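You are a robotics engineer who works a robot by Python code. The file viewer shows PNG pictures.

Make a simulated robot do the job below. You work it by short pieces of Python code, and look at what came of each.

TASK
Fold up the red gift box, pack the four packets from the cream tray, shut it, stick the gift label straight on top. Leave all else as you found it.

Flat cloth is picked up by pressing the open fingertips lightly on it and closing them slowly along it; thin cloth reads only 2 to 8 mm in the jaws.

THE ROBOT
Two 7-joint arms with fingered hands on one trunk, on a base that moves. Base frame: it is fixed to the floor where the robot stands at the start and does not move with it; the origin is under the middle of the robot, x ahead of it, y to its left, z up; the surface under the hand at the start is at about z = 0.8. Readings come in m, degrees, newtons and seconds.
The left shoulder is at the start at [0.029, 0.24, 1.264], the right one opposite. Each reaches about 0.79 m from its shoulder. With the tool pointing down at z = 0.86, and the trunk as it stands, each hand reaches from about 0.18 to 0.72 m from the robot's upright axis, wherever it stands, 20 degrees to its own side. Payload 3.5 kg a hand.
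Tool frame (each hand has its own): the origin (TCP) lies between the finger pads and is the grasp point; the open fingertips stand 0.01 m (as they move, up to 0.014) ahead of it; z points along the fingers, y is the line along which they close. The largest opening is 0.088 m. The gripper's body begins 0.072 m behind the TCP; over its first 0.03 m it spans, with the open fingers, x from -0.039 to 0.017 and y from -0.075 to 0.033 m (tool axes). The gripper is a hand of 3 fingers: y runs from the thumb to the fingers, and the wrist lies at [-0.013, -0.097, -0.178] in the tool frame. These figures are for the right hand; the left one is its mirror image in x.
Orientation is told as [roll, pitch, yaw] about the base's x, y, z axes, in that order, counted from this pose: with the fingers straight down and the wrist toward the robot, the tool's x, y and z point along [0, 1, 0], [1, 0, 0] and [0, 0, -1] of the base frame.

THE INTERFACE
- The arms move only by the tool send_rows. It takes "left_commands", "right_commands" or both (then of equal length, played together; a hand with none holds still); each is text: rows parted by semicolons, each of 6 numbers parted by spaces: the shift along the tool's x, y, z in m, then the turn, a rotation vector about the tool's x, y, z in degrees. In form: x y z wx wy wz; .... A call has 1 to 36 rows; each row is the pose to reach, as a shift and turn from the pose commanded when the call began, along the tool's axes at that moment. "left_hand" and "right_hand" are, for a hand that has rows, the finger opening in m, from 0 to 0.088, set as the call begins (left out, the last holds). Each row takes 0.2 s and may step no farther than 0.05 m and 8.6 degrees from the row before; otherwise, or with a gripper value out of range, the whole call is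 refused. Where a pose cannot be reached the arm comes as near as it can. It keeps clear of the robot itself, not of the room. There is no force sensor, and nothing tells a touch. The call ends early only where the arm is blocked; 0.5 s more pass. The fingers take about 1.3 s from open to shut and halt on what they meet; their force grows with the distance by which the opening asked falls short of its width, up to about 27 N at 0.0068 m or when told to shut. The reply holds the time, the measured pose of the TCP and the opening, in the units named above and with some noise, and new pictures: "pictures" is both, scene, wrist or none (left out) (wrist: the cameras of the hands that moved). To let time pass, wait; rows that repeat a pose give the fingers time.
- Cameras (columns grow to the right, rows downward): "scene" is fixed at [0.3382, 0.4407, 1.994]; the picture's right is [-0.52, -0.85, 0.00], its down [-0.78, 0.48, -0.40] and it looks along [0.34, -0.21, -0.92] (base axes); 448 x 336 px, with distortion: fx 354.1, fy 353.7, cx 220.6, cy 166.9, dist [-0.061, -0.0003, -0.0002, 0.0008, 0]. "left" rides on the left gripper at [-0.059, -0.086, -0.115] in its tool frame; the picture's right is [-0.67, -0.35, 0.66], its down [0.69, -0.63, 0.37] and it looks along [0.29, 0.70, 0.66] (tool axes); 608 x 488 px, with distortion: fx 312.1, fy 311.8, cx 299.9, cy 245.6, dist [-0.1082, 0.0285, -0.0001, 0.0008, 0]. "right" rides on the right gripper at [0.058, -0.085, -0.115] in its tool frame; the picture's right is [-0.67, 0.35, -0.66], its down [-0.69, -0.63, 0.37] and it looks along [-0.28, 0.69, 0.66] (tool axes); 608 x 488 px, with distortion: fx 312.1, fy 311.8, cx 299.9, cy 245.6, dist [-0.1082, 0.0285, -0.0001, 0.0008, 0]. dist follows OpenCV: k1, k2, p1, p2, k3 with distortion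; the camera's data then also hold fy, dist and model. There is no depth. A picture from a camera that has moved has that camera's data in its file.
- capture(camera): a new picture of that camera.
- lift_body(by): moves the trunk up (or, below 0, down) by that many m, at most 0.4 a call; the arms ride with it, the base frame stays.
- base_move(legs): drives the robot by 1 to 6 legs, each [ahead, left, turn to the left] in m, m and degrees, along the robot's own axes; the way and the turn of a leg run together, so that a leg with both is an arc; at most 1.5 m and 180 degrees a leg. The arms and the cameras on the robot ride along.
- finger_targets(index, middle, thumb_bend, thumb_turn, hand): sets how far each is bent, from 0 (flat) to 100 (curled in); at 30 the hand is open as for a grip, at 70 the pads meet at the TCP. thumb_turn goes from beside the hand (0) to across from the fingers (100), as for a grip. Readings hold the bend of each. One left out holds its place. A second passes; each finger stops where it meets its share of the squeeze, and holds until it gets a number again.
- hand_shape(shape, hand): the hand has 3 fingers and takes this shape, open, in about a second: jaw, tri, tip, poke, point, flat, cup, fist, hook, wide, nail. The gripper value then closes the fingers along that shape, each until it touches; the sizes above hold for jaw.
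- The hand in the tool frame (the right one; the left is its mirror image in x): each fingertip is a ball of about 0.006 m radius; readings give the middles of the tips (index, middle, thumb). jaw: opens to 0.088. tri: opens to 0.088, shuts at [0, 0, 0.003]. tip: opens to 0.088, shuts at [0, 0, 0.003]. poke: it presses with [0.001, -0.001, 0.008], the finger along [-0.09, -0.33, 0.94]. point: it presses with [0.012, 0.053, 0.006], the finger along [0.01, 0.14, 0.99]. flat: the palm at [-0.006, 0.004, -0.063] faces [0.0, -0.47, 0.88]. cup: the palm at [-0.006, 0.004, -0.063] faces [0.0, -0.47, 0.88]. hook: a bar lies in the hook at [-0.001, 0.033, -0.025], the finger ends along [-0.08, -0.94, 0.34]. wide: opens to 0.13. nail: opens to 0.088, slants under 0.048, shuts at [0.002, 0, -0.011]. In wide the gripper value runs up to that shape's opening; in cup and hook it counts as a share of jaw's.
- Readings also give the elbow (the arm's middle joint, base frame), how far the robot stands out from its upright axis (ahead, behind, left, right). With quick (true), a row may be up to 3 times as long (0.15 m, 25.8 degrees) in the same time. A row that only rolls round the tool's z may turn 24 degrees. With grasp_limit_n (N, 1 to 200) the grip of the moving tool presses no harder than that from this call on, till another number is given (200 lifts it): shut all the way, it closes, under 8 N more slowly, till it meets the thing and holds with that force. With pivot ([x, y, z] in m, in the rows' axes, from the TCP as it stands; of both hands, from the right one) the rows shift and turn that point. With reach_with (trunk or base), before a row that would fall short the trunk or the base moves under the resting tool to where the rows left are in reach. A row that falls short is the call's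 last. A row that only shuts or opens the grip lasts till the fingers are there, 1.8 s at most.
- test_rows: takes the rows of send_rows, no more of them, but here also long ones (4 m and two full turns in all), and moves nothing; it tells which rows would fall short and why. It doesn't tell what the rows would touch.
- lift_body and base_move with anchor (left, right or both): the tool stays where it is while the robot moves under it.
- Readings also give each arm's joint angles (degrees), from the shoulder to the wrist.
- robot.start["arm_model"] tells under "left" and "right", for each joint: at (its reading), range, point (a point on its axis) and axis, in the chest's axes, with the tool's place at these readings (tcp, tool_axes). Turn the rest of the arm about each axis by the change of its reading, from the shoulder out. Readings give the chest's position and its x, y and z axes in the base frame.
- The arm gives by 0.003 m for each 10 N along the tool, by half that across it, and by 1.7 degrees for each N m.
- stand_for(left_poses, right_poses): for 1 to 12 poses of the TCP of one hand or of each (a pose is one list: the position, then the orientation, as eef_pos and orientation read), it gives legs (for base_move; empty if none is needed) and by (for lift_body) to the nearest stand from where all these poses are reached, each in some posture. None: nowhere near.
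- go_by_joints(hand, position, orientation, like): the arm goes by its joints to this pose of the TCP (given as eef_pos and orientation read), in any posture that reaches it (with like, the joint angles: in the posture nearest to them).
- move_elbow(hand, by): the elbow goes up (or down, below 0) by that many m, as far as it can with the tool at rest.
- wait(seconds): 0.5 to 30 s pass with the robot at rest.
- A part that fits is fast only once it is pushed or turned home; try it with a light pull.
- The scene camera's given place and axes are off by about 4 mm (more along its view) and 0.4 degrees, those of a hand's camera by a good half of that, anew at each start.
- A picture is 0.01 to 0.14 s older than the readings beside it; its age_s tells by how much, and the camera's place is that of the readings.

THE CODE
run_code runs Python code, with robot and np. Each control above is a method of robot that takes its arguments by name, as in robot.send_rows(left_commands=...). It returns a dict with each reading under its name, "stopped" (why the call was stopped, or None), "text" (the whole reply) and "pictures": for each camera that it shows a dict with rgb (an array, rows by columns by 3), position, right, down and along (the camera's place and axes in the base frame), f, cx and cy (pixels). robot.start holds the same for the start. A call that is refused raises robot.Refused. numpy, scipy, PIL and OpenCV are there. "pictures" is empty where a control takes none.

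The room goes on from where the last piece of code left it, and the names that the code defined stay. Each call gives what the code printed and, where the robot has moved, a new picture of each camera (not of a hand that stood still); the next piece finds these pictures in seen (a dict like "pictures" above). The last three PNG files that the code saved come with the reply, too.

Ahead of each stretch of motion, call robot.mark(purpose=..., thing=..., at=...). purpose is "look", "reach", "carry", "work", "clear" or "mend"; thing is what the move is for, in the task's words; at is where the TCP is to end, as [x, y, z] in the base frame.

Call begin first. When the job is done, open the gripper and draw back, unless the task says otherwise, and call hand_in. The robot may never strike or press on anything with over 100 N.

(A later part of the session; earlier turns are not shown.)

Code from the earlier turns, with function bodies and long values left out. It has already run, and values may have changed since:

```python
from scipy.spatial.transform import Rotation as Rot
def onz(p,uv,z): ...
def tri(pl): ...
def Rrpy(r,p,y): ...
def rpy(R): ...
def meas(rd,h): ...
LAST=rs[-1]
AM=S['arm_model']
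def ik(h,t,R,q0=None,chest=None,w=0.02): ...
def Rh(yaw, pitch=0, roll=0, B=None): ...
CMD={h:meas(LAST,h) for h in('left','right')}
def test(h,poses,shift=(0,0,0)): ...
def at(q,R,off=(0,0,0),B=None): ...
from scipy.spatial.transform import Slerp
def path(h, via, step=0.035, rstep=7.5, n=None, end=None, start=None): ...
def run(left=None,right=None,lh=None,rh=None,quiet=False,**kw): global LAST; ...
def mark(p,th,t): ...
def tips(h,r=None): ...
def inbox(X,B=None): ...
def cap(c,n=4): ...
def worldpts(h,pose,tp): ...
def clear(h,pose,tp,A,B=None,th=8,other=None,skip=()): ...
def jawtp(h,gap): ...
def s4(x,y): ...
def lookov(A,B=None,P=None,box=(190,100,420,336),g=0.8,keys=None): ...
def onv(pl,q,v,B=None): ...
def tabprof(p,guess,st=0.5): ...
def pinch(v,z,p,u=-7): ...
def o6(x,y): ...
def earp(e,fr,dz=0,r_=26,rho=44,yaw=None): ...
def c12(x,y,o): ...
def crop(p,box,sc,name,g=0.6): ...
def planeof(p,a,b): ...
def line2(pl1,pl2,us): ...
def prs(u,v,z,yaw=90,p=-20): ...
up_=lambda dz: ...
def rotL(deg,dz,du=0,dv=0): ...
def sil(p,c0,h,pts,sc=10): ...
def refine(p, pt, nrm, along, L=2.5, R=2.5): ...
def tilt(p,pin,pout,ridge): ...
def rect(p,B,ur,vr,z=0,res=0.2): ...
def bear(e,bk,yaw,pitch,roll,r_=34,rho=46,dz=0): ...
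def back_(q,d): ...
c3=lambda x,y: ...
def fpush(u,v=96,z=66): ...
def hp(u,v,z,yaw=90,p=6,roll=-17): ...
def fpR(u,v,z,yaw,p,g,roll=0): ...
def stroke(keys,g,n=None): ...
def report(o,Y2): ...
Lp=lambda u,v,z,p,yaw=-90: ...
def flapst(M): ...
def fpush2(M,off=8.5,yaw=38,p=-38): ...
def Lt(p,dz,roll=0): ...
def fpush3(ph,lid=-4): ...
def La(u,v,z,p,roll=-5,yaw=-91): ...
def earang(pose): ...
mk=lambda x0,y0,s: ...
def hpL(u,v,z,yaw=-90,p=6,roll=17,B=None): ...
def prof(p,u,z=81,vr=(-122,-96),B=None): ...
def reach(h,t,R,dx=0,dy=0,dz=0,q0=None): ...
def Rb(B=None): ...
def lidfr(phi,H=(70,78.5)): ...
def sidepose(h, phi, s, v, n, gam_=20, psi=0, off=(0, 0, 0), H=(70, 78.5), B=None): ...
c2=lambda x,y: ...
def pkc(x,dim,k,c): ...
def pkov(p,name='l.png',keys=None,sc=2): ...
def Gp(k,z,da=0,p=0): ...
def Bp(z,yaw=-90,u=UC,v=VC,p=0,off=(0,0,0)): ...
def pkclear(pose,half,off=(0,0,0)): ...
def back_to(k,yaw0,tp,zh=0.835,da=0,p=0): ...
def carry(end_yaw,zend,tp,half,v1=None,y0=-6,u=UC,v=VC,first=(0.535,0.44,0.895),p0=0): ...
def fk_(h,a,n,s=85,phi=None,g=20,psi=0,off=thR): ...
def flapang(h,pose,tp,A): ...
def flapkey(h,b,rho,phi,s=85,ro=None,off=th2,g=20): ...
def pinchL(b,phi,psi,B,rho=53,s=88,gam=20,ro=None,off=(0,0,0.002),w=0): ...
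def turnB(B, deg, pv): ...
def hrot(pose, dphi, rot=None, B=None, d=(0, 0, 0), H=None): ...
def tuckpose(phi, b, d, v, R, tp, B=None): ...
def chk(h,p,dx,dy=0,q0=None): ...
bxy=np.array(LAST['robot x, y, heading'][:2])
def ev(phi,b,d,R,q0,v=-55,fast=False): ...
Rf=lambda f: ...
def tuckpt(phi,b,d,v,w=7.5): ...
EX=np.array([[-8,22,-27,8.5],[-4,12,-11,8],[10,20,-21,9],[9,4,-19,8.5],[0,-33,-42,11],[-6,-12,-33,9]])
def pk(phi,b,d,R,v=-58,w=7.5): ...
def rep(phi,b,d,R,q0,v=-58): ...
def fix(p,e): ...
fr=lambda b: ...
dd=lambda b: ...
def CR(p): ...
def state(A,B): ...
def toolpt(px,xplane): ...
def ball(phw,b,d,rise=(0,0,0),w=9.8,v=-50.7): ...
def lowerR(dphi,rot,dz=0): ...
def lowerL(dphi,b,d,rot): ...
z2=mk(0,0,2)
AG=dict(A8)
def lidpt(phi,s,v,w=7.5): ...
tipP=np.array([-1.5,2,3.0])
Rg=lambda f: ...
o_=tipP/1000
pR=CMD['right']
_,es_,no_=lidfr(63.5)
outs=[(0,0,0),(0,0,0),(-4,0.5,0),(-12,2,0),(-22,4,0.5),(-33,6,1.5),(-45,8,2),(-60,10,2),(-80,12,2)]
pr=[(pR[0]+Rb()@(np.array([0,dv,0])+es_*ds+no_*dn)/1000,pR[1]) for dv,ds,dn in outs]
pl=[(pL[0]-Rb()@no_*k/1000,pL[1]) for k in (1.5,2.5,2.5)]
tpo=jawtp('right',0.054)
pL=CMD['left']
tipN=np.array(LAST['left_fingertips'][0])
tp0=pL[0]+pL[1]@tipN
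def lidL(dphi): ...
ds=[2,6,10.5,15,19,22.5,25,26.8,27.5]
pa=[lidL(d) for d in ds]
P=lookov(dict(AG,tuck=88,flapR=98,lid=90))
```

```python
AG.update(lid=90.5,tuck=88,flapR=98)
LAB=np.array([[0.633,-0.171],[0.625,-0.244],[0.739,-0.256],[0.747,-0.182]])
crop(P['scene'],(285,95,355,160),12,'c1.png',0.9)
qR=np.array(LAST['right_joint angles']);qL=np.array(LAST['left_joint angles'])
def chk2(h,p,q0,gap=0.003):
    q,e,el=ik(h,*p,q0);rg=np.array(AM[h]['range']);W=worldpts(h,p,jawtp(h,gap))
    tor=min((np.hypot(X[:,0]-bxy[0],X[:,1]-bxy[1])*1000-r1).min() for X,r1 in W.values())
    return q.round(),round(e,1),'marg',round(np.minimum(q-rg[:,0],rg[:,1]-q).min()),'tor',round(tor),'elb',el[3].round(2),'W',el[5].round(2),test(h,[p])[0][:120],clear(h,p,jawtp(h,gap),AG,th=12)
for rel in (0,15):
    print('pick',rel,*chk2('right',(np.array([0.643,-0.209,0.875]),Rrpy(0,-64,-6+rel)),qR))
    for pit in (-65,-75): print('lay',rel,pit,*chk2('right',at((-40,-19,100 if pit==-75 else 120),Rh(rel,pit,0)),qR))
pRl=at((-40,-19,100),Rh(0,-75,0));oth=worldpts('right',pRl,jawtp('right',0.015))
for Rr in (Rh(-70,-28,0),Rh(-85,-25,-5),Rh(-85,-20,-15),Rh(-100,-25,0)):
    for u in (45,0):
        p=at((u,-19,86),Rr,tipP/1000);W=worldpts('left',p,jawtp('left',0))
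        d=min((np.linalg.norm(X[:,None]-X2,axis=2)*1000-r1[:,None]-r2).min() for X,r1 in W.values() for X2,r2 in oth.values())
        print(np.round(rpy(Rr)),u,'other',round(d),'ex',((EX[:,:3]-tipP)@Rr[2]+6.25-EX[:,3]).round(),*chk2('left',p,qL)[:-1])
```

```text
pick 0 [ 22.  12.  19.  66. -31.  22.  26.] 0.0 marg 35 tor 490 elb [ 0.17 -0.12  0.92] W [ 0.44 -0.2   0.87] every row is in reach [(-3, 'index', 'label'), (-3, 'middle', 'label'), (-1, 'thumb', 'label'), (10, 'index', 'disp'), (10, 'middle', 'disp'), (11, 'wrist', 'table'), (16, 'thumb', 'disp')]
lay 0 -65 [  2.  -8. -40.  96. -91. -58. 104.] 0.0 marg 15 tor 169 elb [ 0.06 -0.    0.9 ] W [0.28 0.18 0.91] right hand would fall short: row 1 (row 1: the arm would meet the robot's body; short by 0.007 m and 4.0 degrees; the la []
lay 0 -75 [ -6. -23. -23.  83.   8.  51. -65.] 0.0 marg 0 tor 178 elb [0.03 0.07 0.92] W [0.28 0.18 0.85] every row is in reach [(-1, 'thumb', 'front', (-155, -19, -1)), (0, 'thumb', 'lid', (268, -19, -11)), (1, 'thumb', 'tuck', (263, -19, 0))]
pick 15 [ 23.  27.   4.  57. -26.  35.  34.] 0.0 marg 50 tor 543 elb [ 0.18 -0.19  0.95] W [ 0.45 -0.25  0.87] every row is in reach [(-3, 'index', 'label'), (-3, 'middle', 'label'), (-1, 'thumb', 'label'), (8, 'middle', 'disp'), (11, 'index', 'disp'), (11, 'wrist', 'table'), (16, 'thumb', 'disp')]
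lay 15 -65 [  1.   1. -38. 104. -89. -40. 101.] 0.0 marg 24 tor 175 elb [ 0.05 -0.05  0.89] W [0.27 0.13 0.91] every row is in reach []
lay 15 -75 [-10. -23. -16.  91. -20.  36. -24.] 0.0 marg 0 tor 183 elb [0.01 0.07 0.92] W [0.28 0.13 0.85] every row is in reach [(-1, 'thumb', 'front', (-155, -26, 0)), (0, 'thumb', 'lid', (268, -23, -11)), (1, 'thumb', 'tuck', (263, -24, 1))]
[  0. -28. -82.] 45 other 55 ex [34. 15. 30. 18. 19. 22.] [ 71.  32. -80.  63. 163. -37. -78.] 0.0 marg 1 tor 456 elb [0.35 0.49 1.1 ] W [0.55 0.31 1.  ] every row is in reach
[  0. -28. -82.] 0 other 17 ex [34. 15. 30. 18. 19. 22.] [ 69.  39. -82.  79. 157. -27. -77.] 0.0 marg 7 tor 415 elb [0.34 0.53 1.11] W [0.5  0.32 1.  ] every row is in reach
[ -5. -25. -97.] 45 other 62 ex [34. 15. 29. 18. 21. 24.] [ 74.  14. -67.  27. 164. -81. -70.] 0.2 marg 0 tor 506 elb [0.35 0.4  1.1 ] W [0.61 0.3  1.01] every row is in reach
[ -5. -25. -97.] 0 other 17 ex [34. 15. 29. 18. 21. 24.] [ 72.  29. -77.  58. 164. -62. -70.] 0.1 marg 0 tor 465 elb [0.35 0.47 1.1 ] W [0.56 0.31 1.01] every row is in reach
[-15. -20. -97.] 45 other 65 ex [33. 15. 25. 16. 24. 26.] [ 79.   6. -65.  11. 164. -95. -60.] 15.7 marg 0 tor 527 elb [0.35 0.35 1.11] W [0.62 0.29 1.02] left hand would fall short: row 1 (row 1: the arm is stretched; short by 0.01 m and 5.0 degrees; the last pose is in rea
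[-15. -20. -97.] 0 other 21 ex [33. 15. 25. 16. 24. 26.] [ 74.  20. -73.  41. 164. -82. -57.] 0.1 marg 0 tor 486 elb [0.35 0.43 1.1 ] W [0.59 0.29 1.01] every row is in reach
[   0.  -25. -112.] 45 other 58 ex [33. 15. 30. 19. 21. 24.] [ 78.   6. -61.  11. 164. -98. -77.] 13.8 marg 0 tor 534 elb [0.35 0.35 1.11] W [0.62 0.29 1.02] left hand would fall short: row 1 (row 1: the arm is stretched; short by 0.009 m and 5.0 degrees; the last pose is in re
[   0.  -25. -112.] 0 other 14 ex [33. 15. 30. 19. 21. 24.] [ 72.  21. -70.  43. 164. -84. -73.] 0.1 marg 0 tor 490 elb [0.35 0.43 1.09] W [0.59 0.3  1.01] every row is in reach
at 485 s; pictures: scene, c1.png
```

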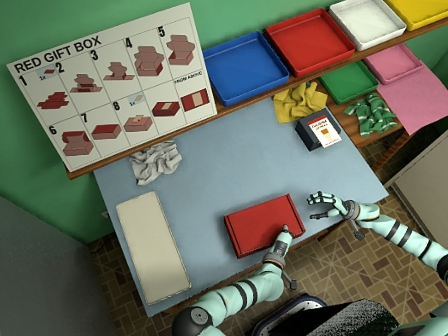

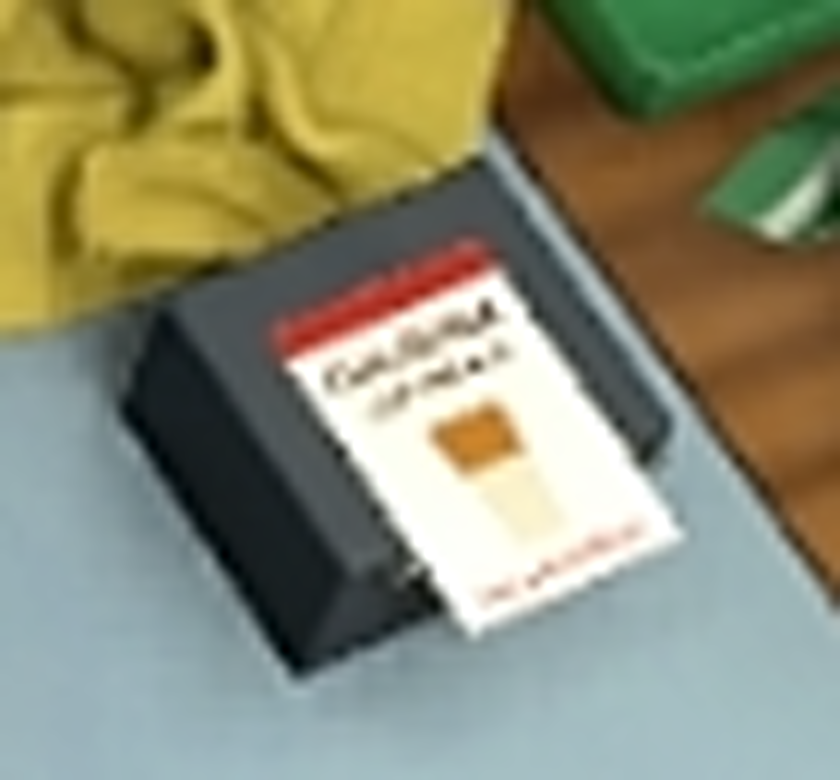

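```python
def Rlay(rel,tilt,B=None):
    c,s=np.cos(np.radians(rel)),np.sin(np.radians(rel));y=np.array([0,0,1.]);z=np.array([c,s,0])
    return Rb(B)@Rot.from_euler('y',tilt,degrees=True).as_matrix()@np.c_[np.cross(y,z),y,z]
for rel in (25,30,35):
    print('pick',rel,*chk2('right',(np.array([0.641,-0.209,0.875]),Rrpy(0,-63,-6+rel)),qR))
    print('lift',rel,*chk2('right',(np.array([0.641,-0.209,0.945]),Rrpy(0,-63,-6+rel)),qR))
    for tilt in (17,25):
        p=at((59.5-102*np.cos(np.radians(tilt)),-19,79+102*np.sin(np.radians(tilt))),Rlay(rel,tilt));print('lay',rel,tilt,np.round(rpy(p[1])),*chk2('right',p,qR))
pRl=at((-38,-19,109),Rlay(30,17));oth=worldpts('right',pRl,jawtp('right',0.015))
for Rr in (Rh(-42,-36,2),Rh(-50,-30,0),Rh(-55,-25,5),Rh(-60,-28,0)):
    for u in (45,10):
        p=at((u,-19,86),Rr,tipP/1000);W=worldpts('left',p,jawtp('left',0))
        d=min((np.linalg.norm(X[:,None]-X2,axis=2)*1000-r1[:,None]-r2).min() for X,r1 in W.values() for X2,r2 in oth.values())
        print(np.round(rpy(Rr)),u,'other',round(d),'ex',((EX[:,:3]-tipP)@Rr[2]+6.25-EX[:,3]).round(),*chk2('left',p,qL)[:-1],[c for c in clear('left',p,jawtp('left',0),AG,th=15) if c[1] in('palm','wrist','cam')])
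```

```text
pick 25 [ 27.  35.  -6.  48. -26.  47.  37.] 0.0 marg 46 tor 582 elb [ 0.2  -0.22  0.97] W [ 0.45 -0.29  0.87] every row is in reach [(-3, 'index', 'label'), (-3, 'middle', 'label'), (-1, 'thumb', 'label'), (9, 'middle', 'disp'), (14, 'index', 'disp')]
lift 25 [ 23.  40.  -5.  66. -27.  32.  52.] 0.0 marg 63 tor 582 elb [ 0.17 -0.24  0.98] W [ 0.45 -0.29  0.94] every row is in reach []
lay 25 17 [ 25. -73. -12.] [-10. -23. -12.  95. -39.  32.   7.] 0.0 marg 0 tor 199 elb [0.01 0.06 0.92] W [0.29 0.11 0.86] every row is in reach [(8, 'thumb', 'front', (-164, -30, -3)), (9, 'thumb', 'lid', (266, -24, -20)), (10, 'thumb', 'tuck', (254, -28, -2))]
lay 25 25 [ 25. -65. -12.] [  4.   7. -38. 103. -89. -36. 117.] 0.0 marg 30 tor 196 elb [ 0.07 -0.08  0.89] W [0.29 0.11 0.9 ] every row is in reach []
pick 30 [ 31.  37. -11.  40. -27.  57.  36.] 0.0 marg 38 tor 591 elb [ 0.21 -0.22  0.99] W [ 0.46 -0.3   0.87] every row is in reach [(-3, 'index', 'label'), (-3, 'middle', 'label'), (-1, 'thumb', 'label'), (8, 'middle', 'disp'), (14, 'index', 'disp')]
lift 30 [ 26.  43.  -8.  61. -27.  41.  51.] 0.0 marg 59 tor 591 elb [ 0.18 -0.25  1.  ] W [ 0.46 -0.3   0.94] every row is in reach []
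lay 30 17 [ 30. -73. -12.] [ -8. -18. -13.  95. -39.  31.  13.] 0.0 marg 5 tor 211 elb [0.01 0.04 0.91] W [0.29 0.09 0.86] every row is in reach [(8, 'thumb', 'front', (-163, -38, -11)), (9, 'thumb', 'lid', (274, -30, -20)), (10, 'thumb', 'tuck', (254, -30, -1))]
lay 30 25 [ 30. -65. -12.] [ -9. -18. -16. 103. -44.  14.  30.] 0.0 marg 5 tor 208 elb [0.01 0.04 0.91] W [0.29 0.09 0.9 ] every row is in reach []
pick 35 [ 38.  38. -18.  28. -28.  69.  33.] 0.1 marg 26 tor 602 elb [ 0.24 -0.22  1.01] W [ 0.47 -0.32  0.87] every row is in reach [(-3, 'index', 'label'), (-3, 'middle', 'label'), (-1, 'thumb', 'label'), (8, 'middle', 'disp'), (15, 'index', 'disp')]
lift 35 [ 30.  45. -12.  54. -28.  50.  50.] 0.0 marg 52 tor 602 elb [ 0.2  -0.25  1.01] W [ 0.47 -0.32  0.94] every row is in reach []
lay 35 17 [ 35. -73. -12.] [ -6. -13. -15.  95. -38.  30.  19.] 0.0 marg 10 tor 225 elb [0.02 0.02 0.9 ] W [0.3  0.08 0.86] every row is in reach [(6, 'thumb', 'front', (-163, -40, -9)), (8, 'thumb', 'lid', (273, -32, -19)), (10, 'thumb', 'tuck', (255, -34, -4))]
lay 35 25 [ 35. -65. -12.] [ -7. -12. -17. 103. -41.  14.  35.] 0.0 marg 11 tor 222 elb [0.02 0.01 0.9 ] W [0.3  0.08 0.89] every row is in reach []
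[  2. -36. -54.] 45 other 23 ex [34. 15. 32. 17. 11. 18.] [  82.   36. -107.   88.  121.   31.  -46.] 0.0 marg 40 tor 388 elb [0.36 0.5  1.15] W [0.45 0.29 0.98] every row is in reach []
[  2. -36. -54.] 10 other 10 ex [34. 15. 32. 17. 11. 18.] [  83.   39. -110.   96.  124.   38.  -54.] 0.0 marg 37 tor 354 elb [0.36 0.51 1.16] W [0.42 0.3  0.98] every row is in reach []
[  0. -30. -62.] 45 other 35 ex [34. 15. 31. 18. 17. 21.] [  92.   32. -120.   82.   96.   27.   -8.] 0.1 marg 27 tor 409 elb [0.37 0.47 1.2 ] W [0.49 0.3  1.  ] every row is in reach []
[  0. -30. -62.] 10 other 15 ex [34. 15. 31. 18. 17. 21.] [ 77.  41. -97.  92. 126.  12. -50.] 0.0 marg 38 tor 376 elb [0.34 0.53 1.14] W [0.45 0.31 1.  ] every row is in reach []
[  5. -25. -67.] 45 other 35 ex [33. 15. 30. 19. 21. 23.] [ 80.  37. -97.  82. 137.   2. -57.] 0.0 marg 27 tor 411 elb [0.36 0.5  1.15] W [0.49 0.29 1.01] every row is in reach []
[  5. -25. -67.] 10 other 13 ex [33. 15. 30. 19. 21. 23.] [  85.   39. -106.   92.  132.   13.  -53.] 0.0 marg 32 tor 378 elb [0.36 0.51 1.18] W [0.46 0.3  1.01] every row is in reach []
[  0. -28. -72.] 45 other 45 ex [34. 15. 30. 18. 19. 22.] [ 70.  35. -82.  74. 152. -19. -72.] 0.0 marg 12 tor 431 elb [0.34 0.51 1.11] W [0.52 0.31 1.  ] every row is in reach []
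[  0. -28. -72.] 10 other 19 ex [34. 15. 30. 18. 19. 22.] [ 70.  40. -84.  85. 146. -11. -69.] 0.0 marg 18 tor 399 elb [0.33 0.53 1.11] W [0.48 0.31 1.  ] every row is in reach []
at 485 s; pictures: scene
```

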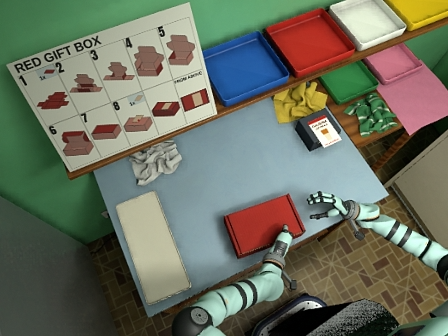

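```python
Rpk=Rrpy(0,-63,24);gp=np.array([0.641,-0.209,0.875]);hd=np.array([np.cos(np.radians(24)),np.sin(np.radians(24)),0])
pre=(gp-0.05*hd+[0,0,0.003],Rpk)
slr=Slerp([0,1],Rot.from_matrix([CMD['right'][1],Rpk]))
viaR=[(np.array([0.487,-0.05,0.928]),slr(0.25).as_matrix()),(np.array([0.525,-0.16,0.908]),slr(0.65).as_matrix()),(np.array([0.562,-0.222,0.886]),slr(0.95).as_matrix()),pre]
pr=path('right',viaR,step=0.035,end=0.012)
Rlp=Rh(-55,-28,0);sl4=Slerp([0,1],Rot.from_matrix([CMD['left'][1],Rlp]));t0=inbox(CMD['left'][0]+CMD['left'][1]@o_)
viaL=[at(t0+[2,0,16],sl4(0).as_matrix(),o_),at((-20,-15,118),sl4(0.45).as_matrix(),o_),at((42,48,125),Rlp,o_)]
pl=viaL[:1]+path('left',viaL[1:],step=0.022,start=viaL[0])
cl=[clear('right',p,jawtp('right',0.036),AG,th=15) for p in pr];print(len(pr),len(pl),cl,test('right',pr),test('left',pl))
print(onz(P['scene'],s4(795,380),0.7995),onz(P['scene'],s4(547,22),0.7995))
```

```text
10 8 [[], [], [], [], [], [], [], [], [], [(19, 'middle', 'label')]] ['every row is in reach'] ['every row is in reach']
[[ 0.3813 -0.2935  0.7995]] [[ 0.8005 -0.3388  0.7995]]
at 485 s; pictures: scene
```

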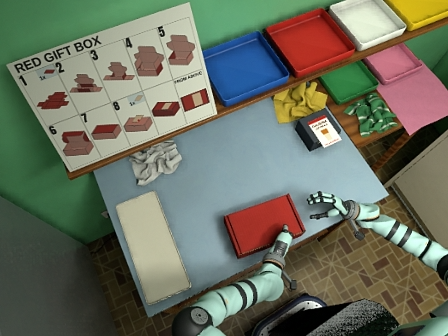

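```python
mark('reach','gift label',gp)
r=run(left=pl,right=pr,rh=0.036)
P=lookov(AG,keys=['lid','front','outR','outL','spR','spL'])
```

```text
{"left joints allow a turn about the tool's z of": [210.0, -10.0], "right joints allow a turn about the tool's z of": [240.0, -220.0]}
left pos [0.5709 0.206  0.9272] box [ 42.8  49.7 125.2] rpy [-0.2, -28.1, -66.5] err mm [ 1.  -2.  -1.5] deg [-0.2  0.1  0. ] gap 0.0 bend [71.0, 93.0, 100.0, 100.0]
   tips [[-2.4, 0.9, 2.6], [8.2, -3.1, -39.0], [-5.5, -3.4, -33.7]] q [61.8, 44.8, -65.6, 83.8, 121.5, -25.3, -42.3]
right pos [ 0.5968 -0.227   0.879 ] box [ 155.5 -369.1   77. ] rpy [0.6, -63.2, 23.5] err mm [1.5 2.3 1. ] deg [ 0.3 -0.1  0. ] gap 0.0359 bend [54.0, 53.0, 55.0, 100.0]
   tips [[4.3, 23.9, 2.7], [-8.9, 24.8, 3.3], [-0.3, -24.7, 3.0]] q [19.8, 39.0, -4.3, 55.0, -29.9, 53.0, 41.3]
at 487 s; pictures: scene, right, left, s.png, l.png, r.png
```

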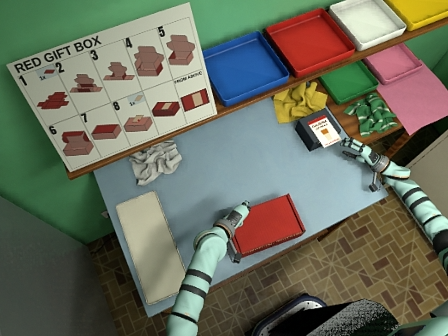

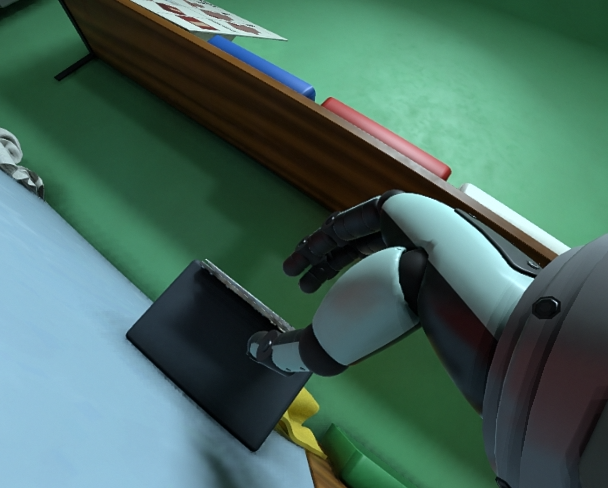

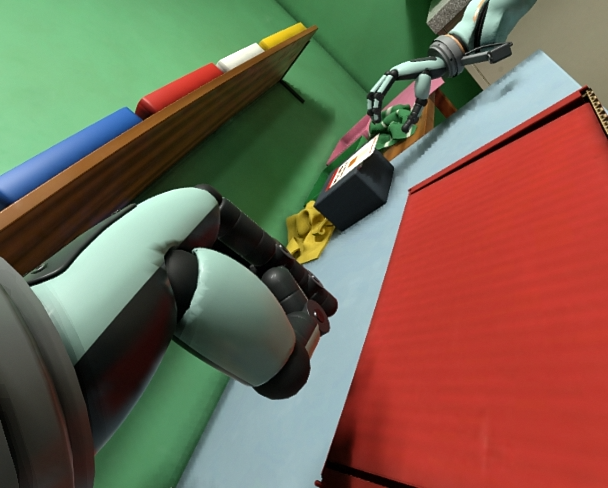

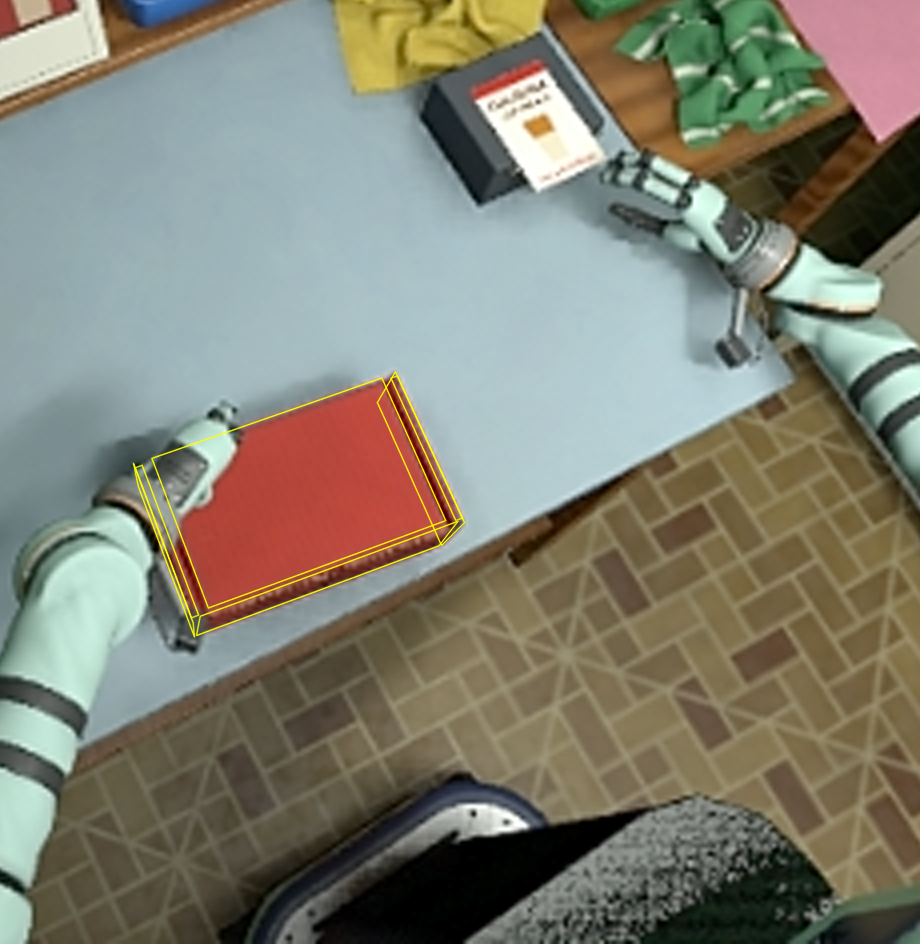

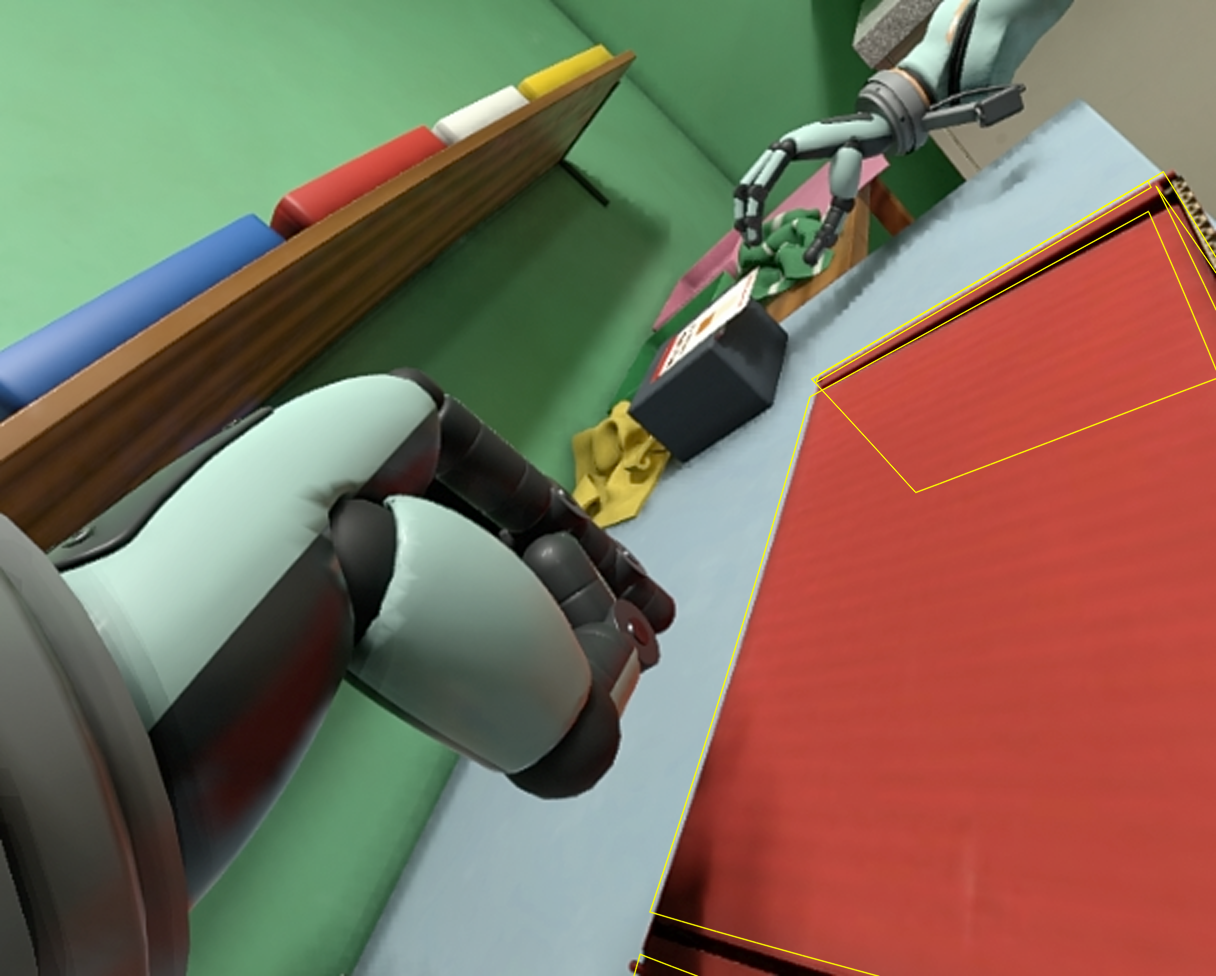

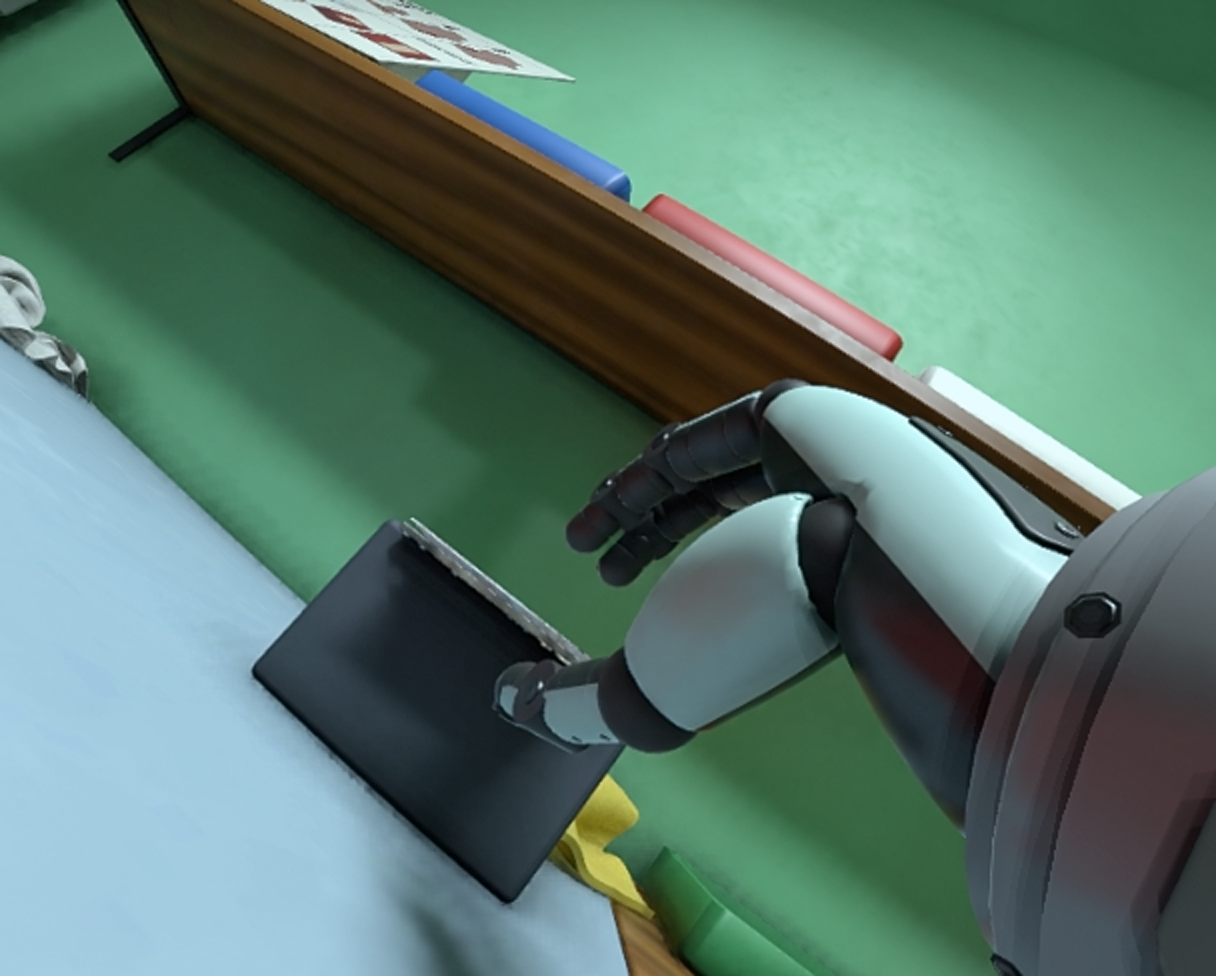

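```python
crop(P['right'],(170,235,330,365),8,'c1.png',0.6)
crop(P['left'],(305,115,405,235),9,'c2.png',0.9)
crop(P['scene'],(285,95,365,165),12,'c3.png',1.0)
```

```text
at 487 s; pictures: c1.png, c2.png, c3.png
```

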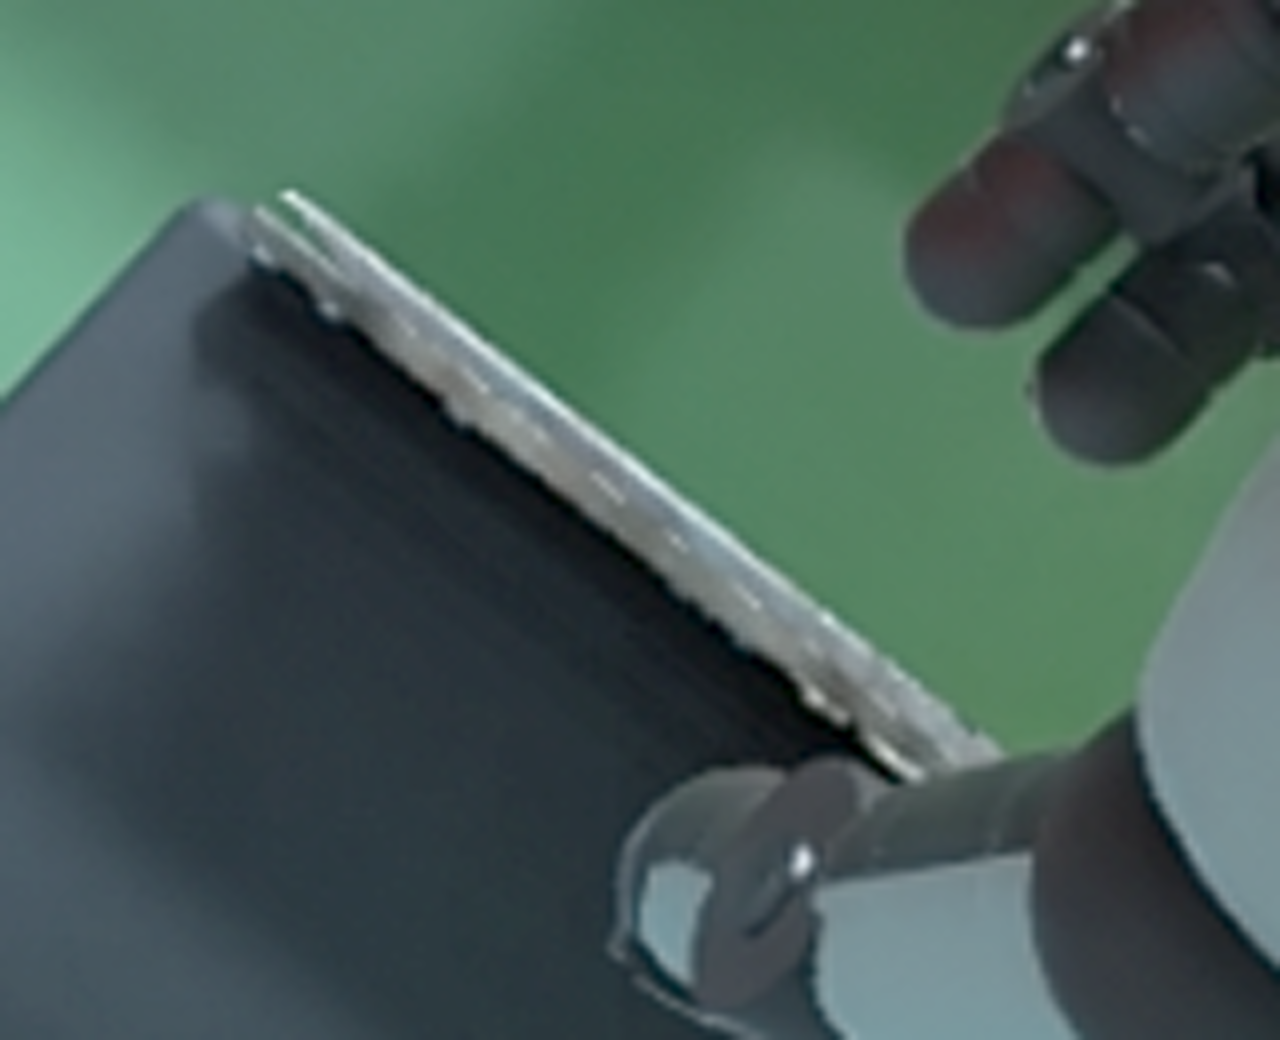

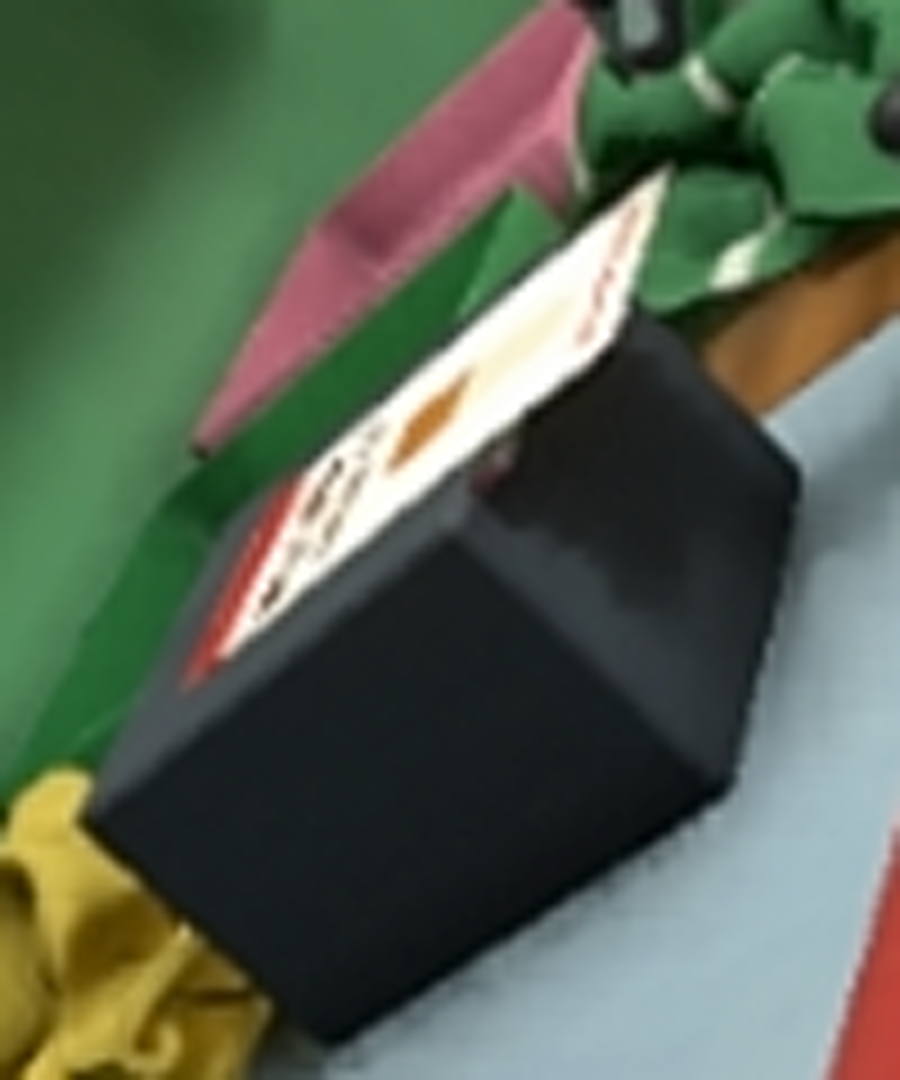

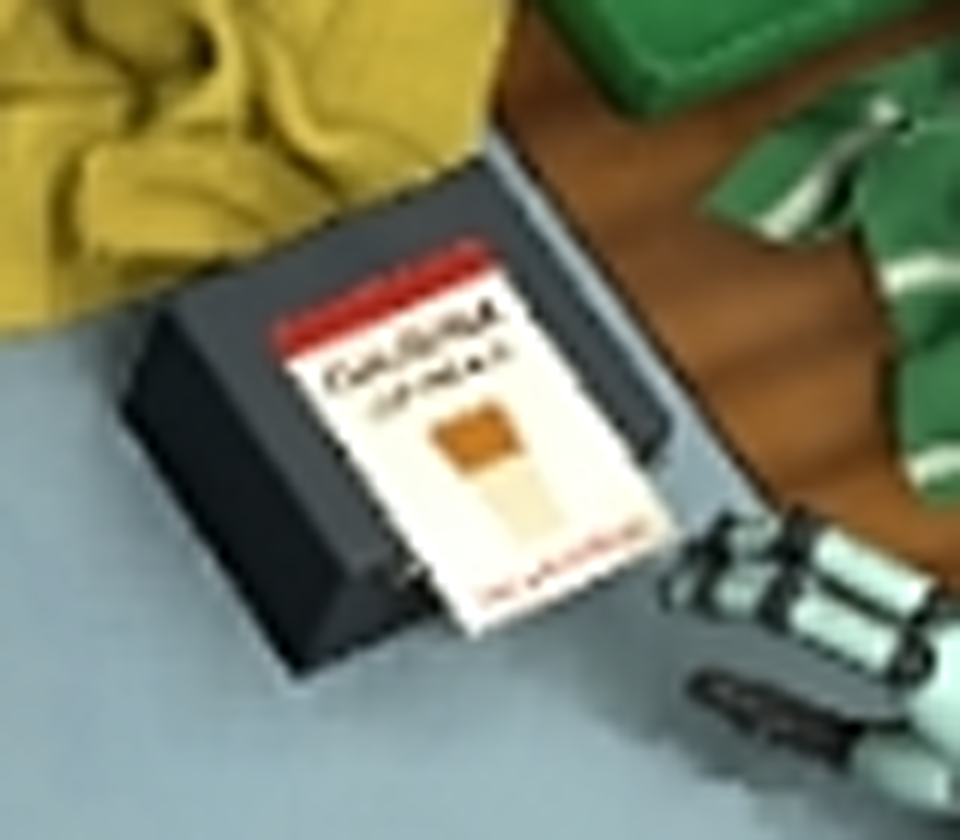

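```python
m1=mk(170,235,8);m2=mk(305,115,9);m3=mk(285,95,12);Ps,Pl,Pr=P['scene'],P['left'],P['right']
print('FL',tri([(Pr,m1(283,190)),(Pl,m2(612,340)),(Ps,m3(476,634))]),tri([(Pr,m1(283,190)),(Ps,m3(476,634))]),tri([(Pr,m1(283,190)),(Pl,m2(612,340))]))
print('FR',tri([(Pl,m2(668,168)),(Ps,m3(686,536))]))
print('BL',tri([(Pl,m2(187,688)),(Ps,m3(270,330))]));print('BR',tri([(Pl,m2(282,485)),(Ps,m3(480,238))]))
print('plate L',tri([(Pr,m1(262,255)),(Pl,m2(505,460)),(Ps,m3(408,575))]))
print('disp FL top',tri([(Pr,m1(200,200)),(Pl,m2(458,520)),(Ps,m3(350,575))]))
print('disp FL bottom',tri([(Pr,z2(253,670)),(Pl,m2(732,790)),(Ps,m3(298,680))]))
for z in (0.872,0.875,0.878): print(z,onz(Ps,[m3(476,634),m3(686,536),m3(480,238),m3(270,330)],z).round(4).tolist())
print(Pr['position'],tips('right'))
```

```text
FL (array([ 0.6336, -0.1708,  0.8746]), [np.float64(0.7), np.float64(0.7), np.float64(0.3)]) (array([ 0.6344, -0.1705,  0.8751]), [np.float64(0.3), np.float64(0.1)]) (array([ 0.6327, -0.1708,  0.8744]), [np.float64(0.8), np.float64(0.3)])
FR (array([ 0.6276, -0.2467,  0.8736]), [np.float64(0.1), np.float64(0.1)])
BL (array([ 0.7488, -0.1831,  0.874 ]), [np.float64(1.0), np.float64(0.5)])
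BR (array([ 0.7398, -0.2583,  0.876 ]), [np.float64(1.4), np.float64(0.7)])
plate L (array([ 0.6603, -0.1657,  0.8723]), [np.float64(1.6), np.float64(0.7), np.float64(0.5)])
disp FL top (array([ 0.6696, -0.153 ,  0.8726]), [np.float64(1.4), np.float64(0.8), np.float64(0.4)])
disp FL bottom (array([ 0.6697, -0.1529,  0.8019]), [np.float64(2.8), np.float64(1.2), np.float64(0.2)])
0.872 [[0.6352, -0.1724, 0.872], [0.6283, -0.2476, 0.872], [0.7437, -0.2598, 0.872], [0.7511, -0.1834, 0.872]]
0.875 [[0.6345, -0.1708, 0.875], [0.6275, -0.2458, 0.875], [0.7426, -0.2579, 0.875], [0.75, -0.1817, 0.875]]
0.878 [[0.6337, -0.1692, 0.878], [0.6267, -0.2439, 0.878], [0.7415, -0.256, 0.878], [0.7489, -0.18, 0.878]]
[ 0.4417 -0.2331  0.8538] [[ 0.6071 -0.2178  0.8991]
 [ 0.6134 -0.2295  0.8996]
 [ 0.5892 -0.2306  0.8556]]
at 487 s; pictures: none, as the robot has not moved
```

```python
eR=meas(LAST,'right')[0]-CMD['right'][0]
gp=np.array([0.6423,-0.2137,0.8745]);pg=(gp-Rpk@[0,0,0.003]-eR*0.8,Rpk)
pr=path('right',[pg],step=0.018,end=0.006)
print(len(pr),test('right',pr))
mark('reach','gift label',pg[0])
r=run(right=pr,rh=0.024)
print(tips('right'))
P={c:cap(c) for c in('scene','left','right')}
crop(P['right'],(170,200,380,420),5,'c1.png',0.6)
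crop(P['left'],(305,95,445,235),7,'c2.png',0.9)
crop(P['scene'],(285,95,365,165),12,'c3.png',1.0)
```

```text
4 ['every row is in reach']
{"right joints allow a turn about the tool's z of": [220.0, -20.0]}
right pos [ 0.6398 -0.215   0.8729] box [ 195.2 -348.7   70.9] rpy [0.5, -63.3, 23.5] err mm [ 1.1  1.7 -2.2] deg [ 0.3 -0.2 -0.1] gap 0.0247 bend [60.0, 59.0, 58.0, 100.0]
   tips [[4.7, 16.7, 3.4], [-9.4, 18.2, 3.0], [-0.1, -17.4, 1.7]] q [30.6, 36.0, -7.1, 39.9, -31.8, 58.2, 37.2]
[[ 0.6475 -0.2065  0.8863]
 [ 0.6536 -0.2192  0.8878]
 [ 0.6341 -0.2176  0.8566]]
at 489 s; pictures: scene, right, c1.png, c2.png, c3.png
```

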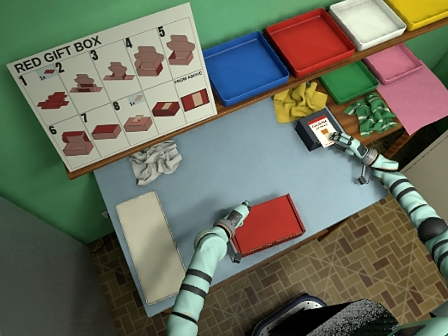

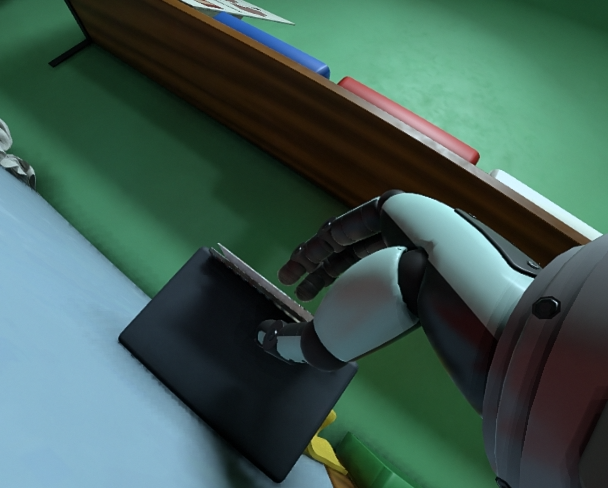

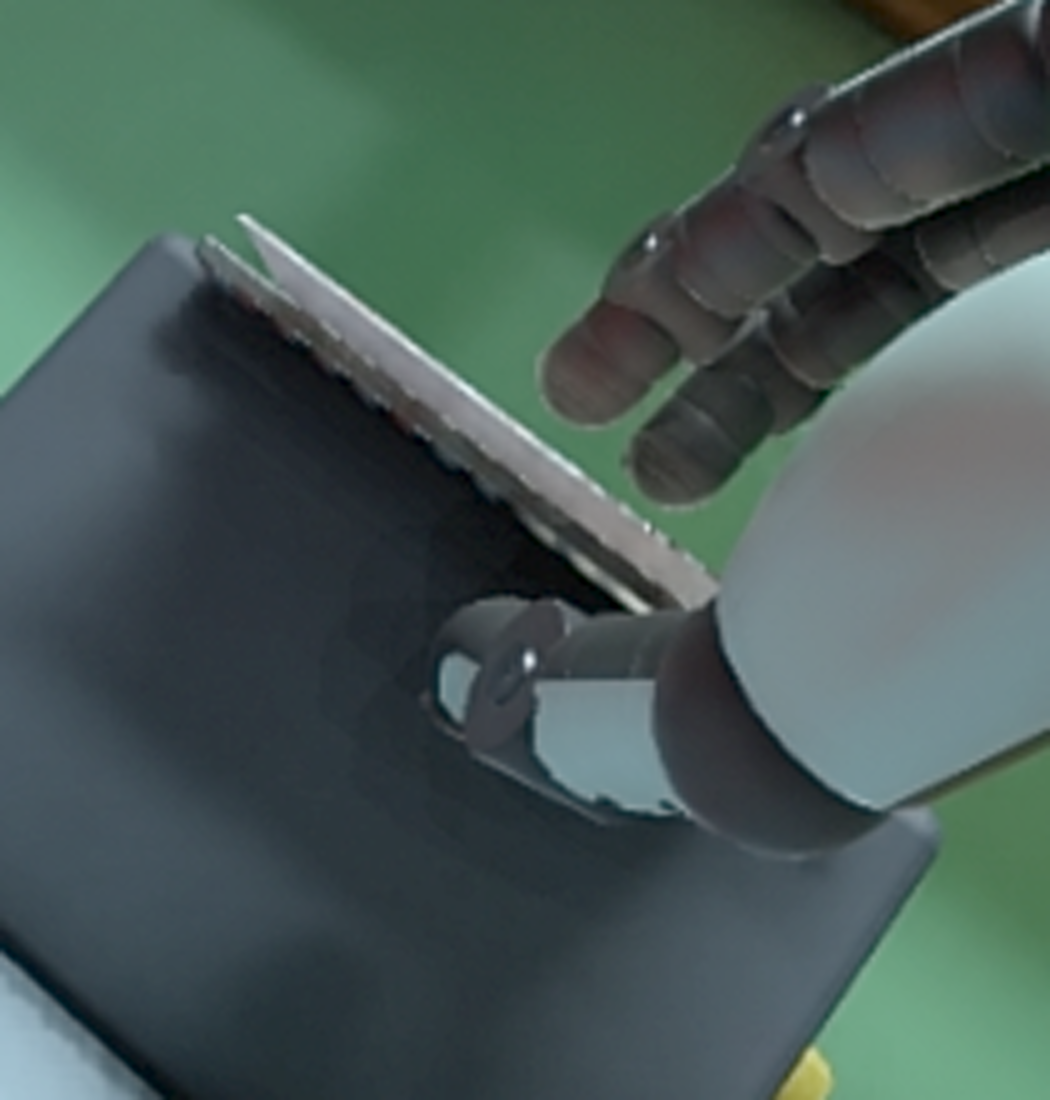

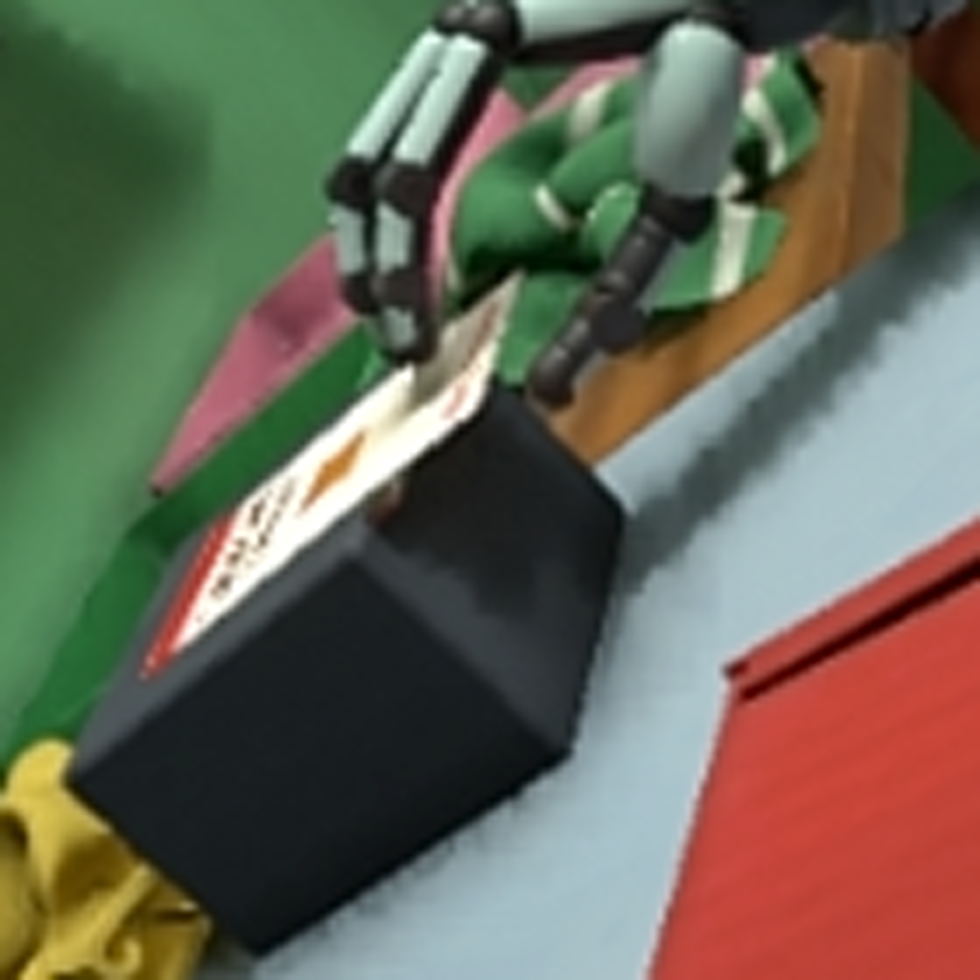

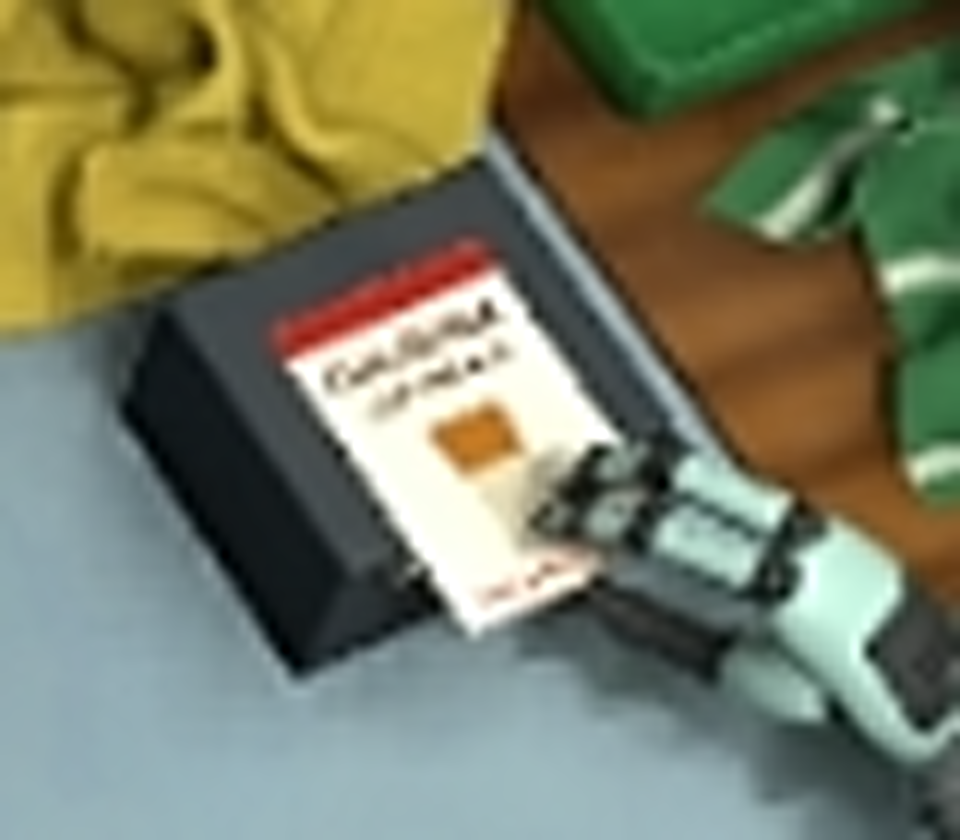

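```python
pg2=(CMD['right'][0]+[0.0025,0,0.003],Rpk)
mark('reach','gift label',pg2[0])
r=run(right=[pg2]*4,rh=0.0,grasp_limit_n=10)
print(tips('right'))
P={c:cap(c) for c in('scene','left','right')}
crop(P['right'],(170,200,380,420),5,'c1.png',0.6)
crop(P['left'],(305,95,445,235),7,'c2.png',0.9)
crop(P['scene'],(285,95,365,165),12,'c3.png',1.0)
```

```text
{"right joints allow a turn about the tool's z of": [220.0, -20.0]}
right pos [ 0.6405 -0.2148  0.8767] box [ 195.8 -348.4   74.7] rpy [0.5, -63.2, 23.5] err mm [-0.7  1.9 -1.4] deg [ 0.3 -0.1 -0.1] gap 0.0 bend [69.0, 69.0, 69.0, 100.0]
   tips [[4.9, 5.5, 3.8], [-9.0, 5.7, 4.2], [0.2, -8.1, 3.1]] q [30.8, 36.2, -7.1, 40.3, -31.7, 57.6, 37.7]
[[ 0.6439 -0.208   0.8799]
 [ 0.6499 -0.2205  0.8799]
 [ 0.6396 -0.2149  0.8681]]
at 490 s; pictures: scene, right, c1.png, c2.png, c3.png
```

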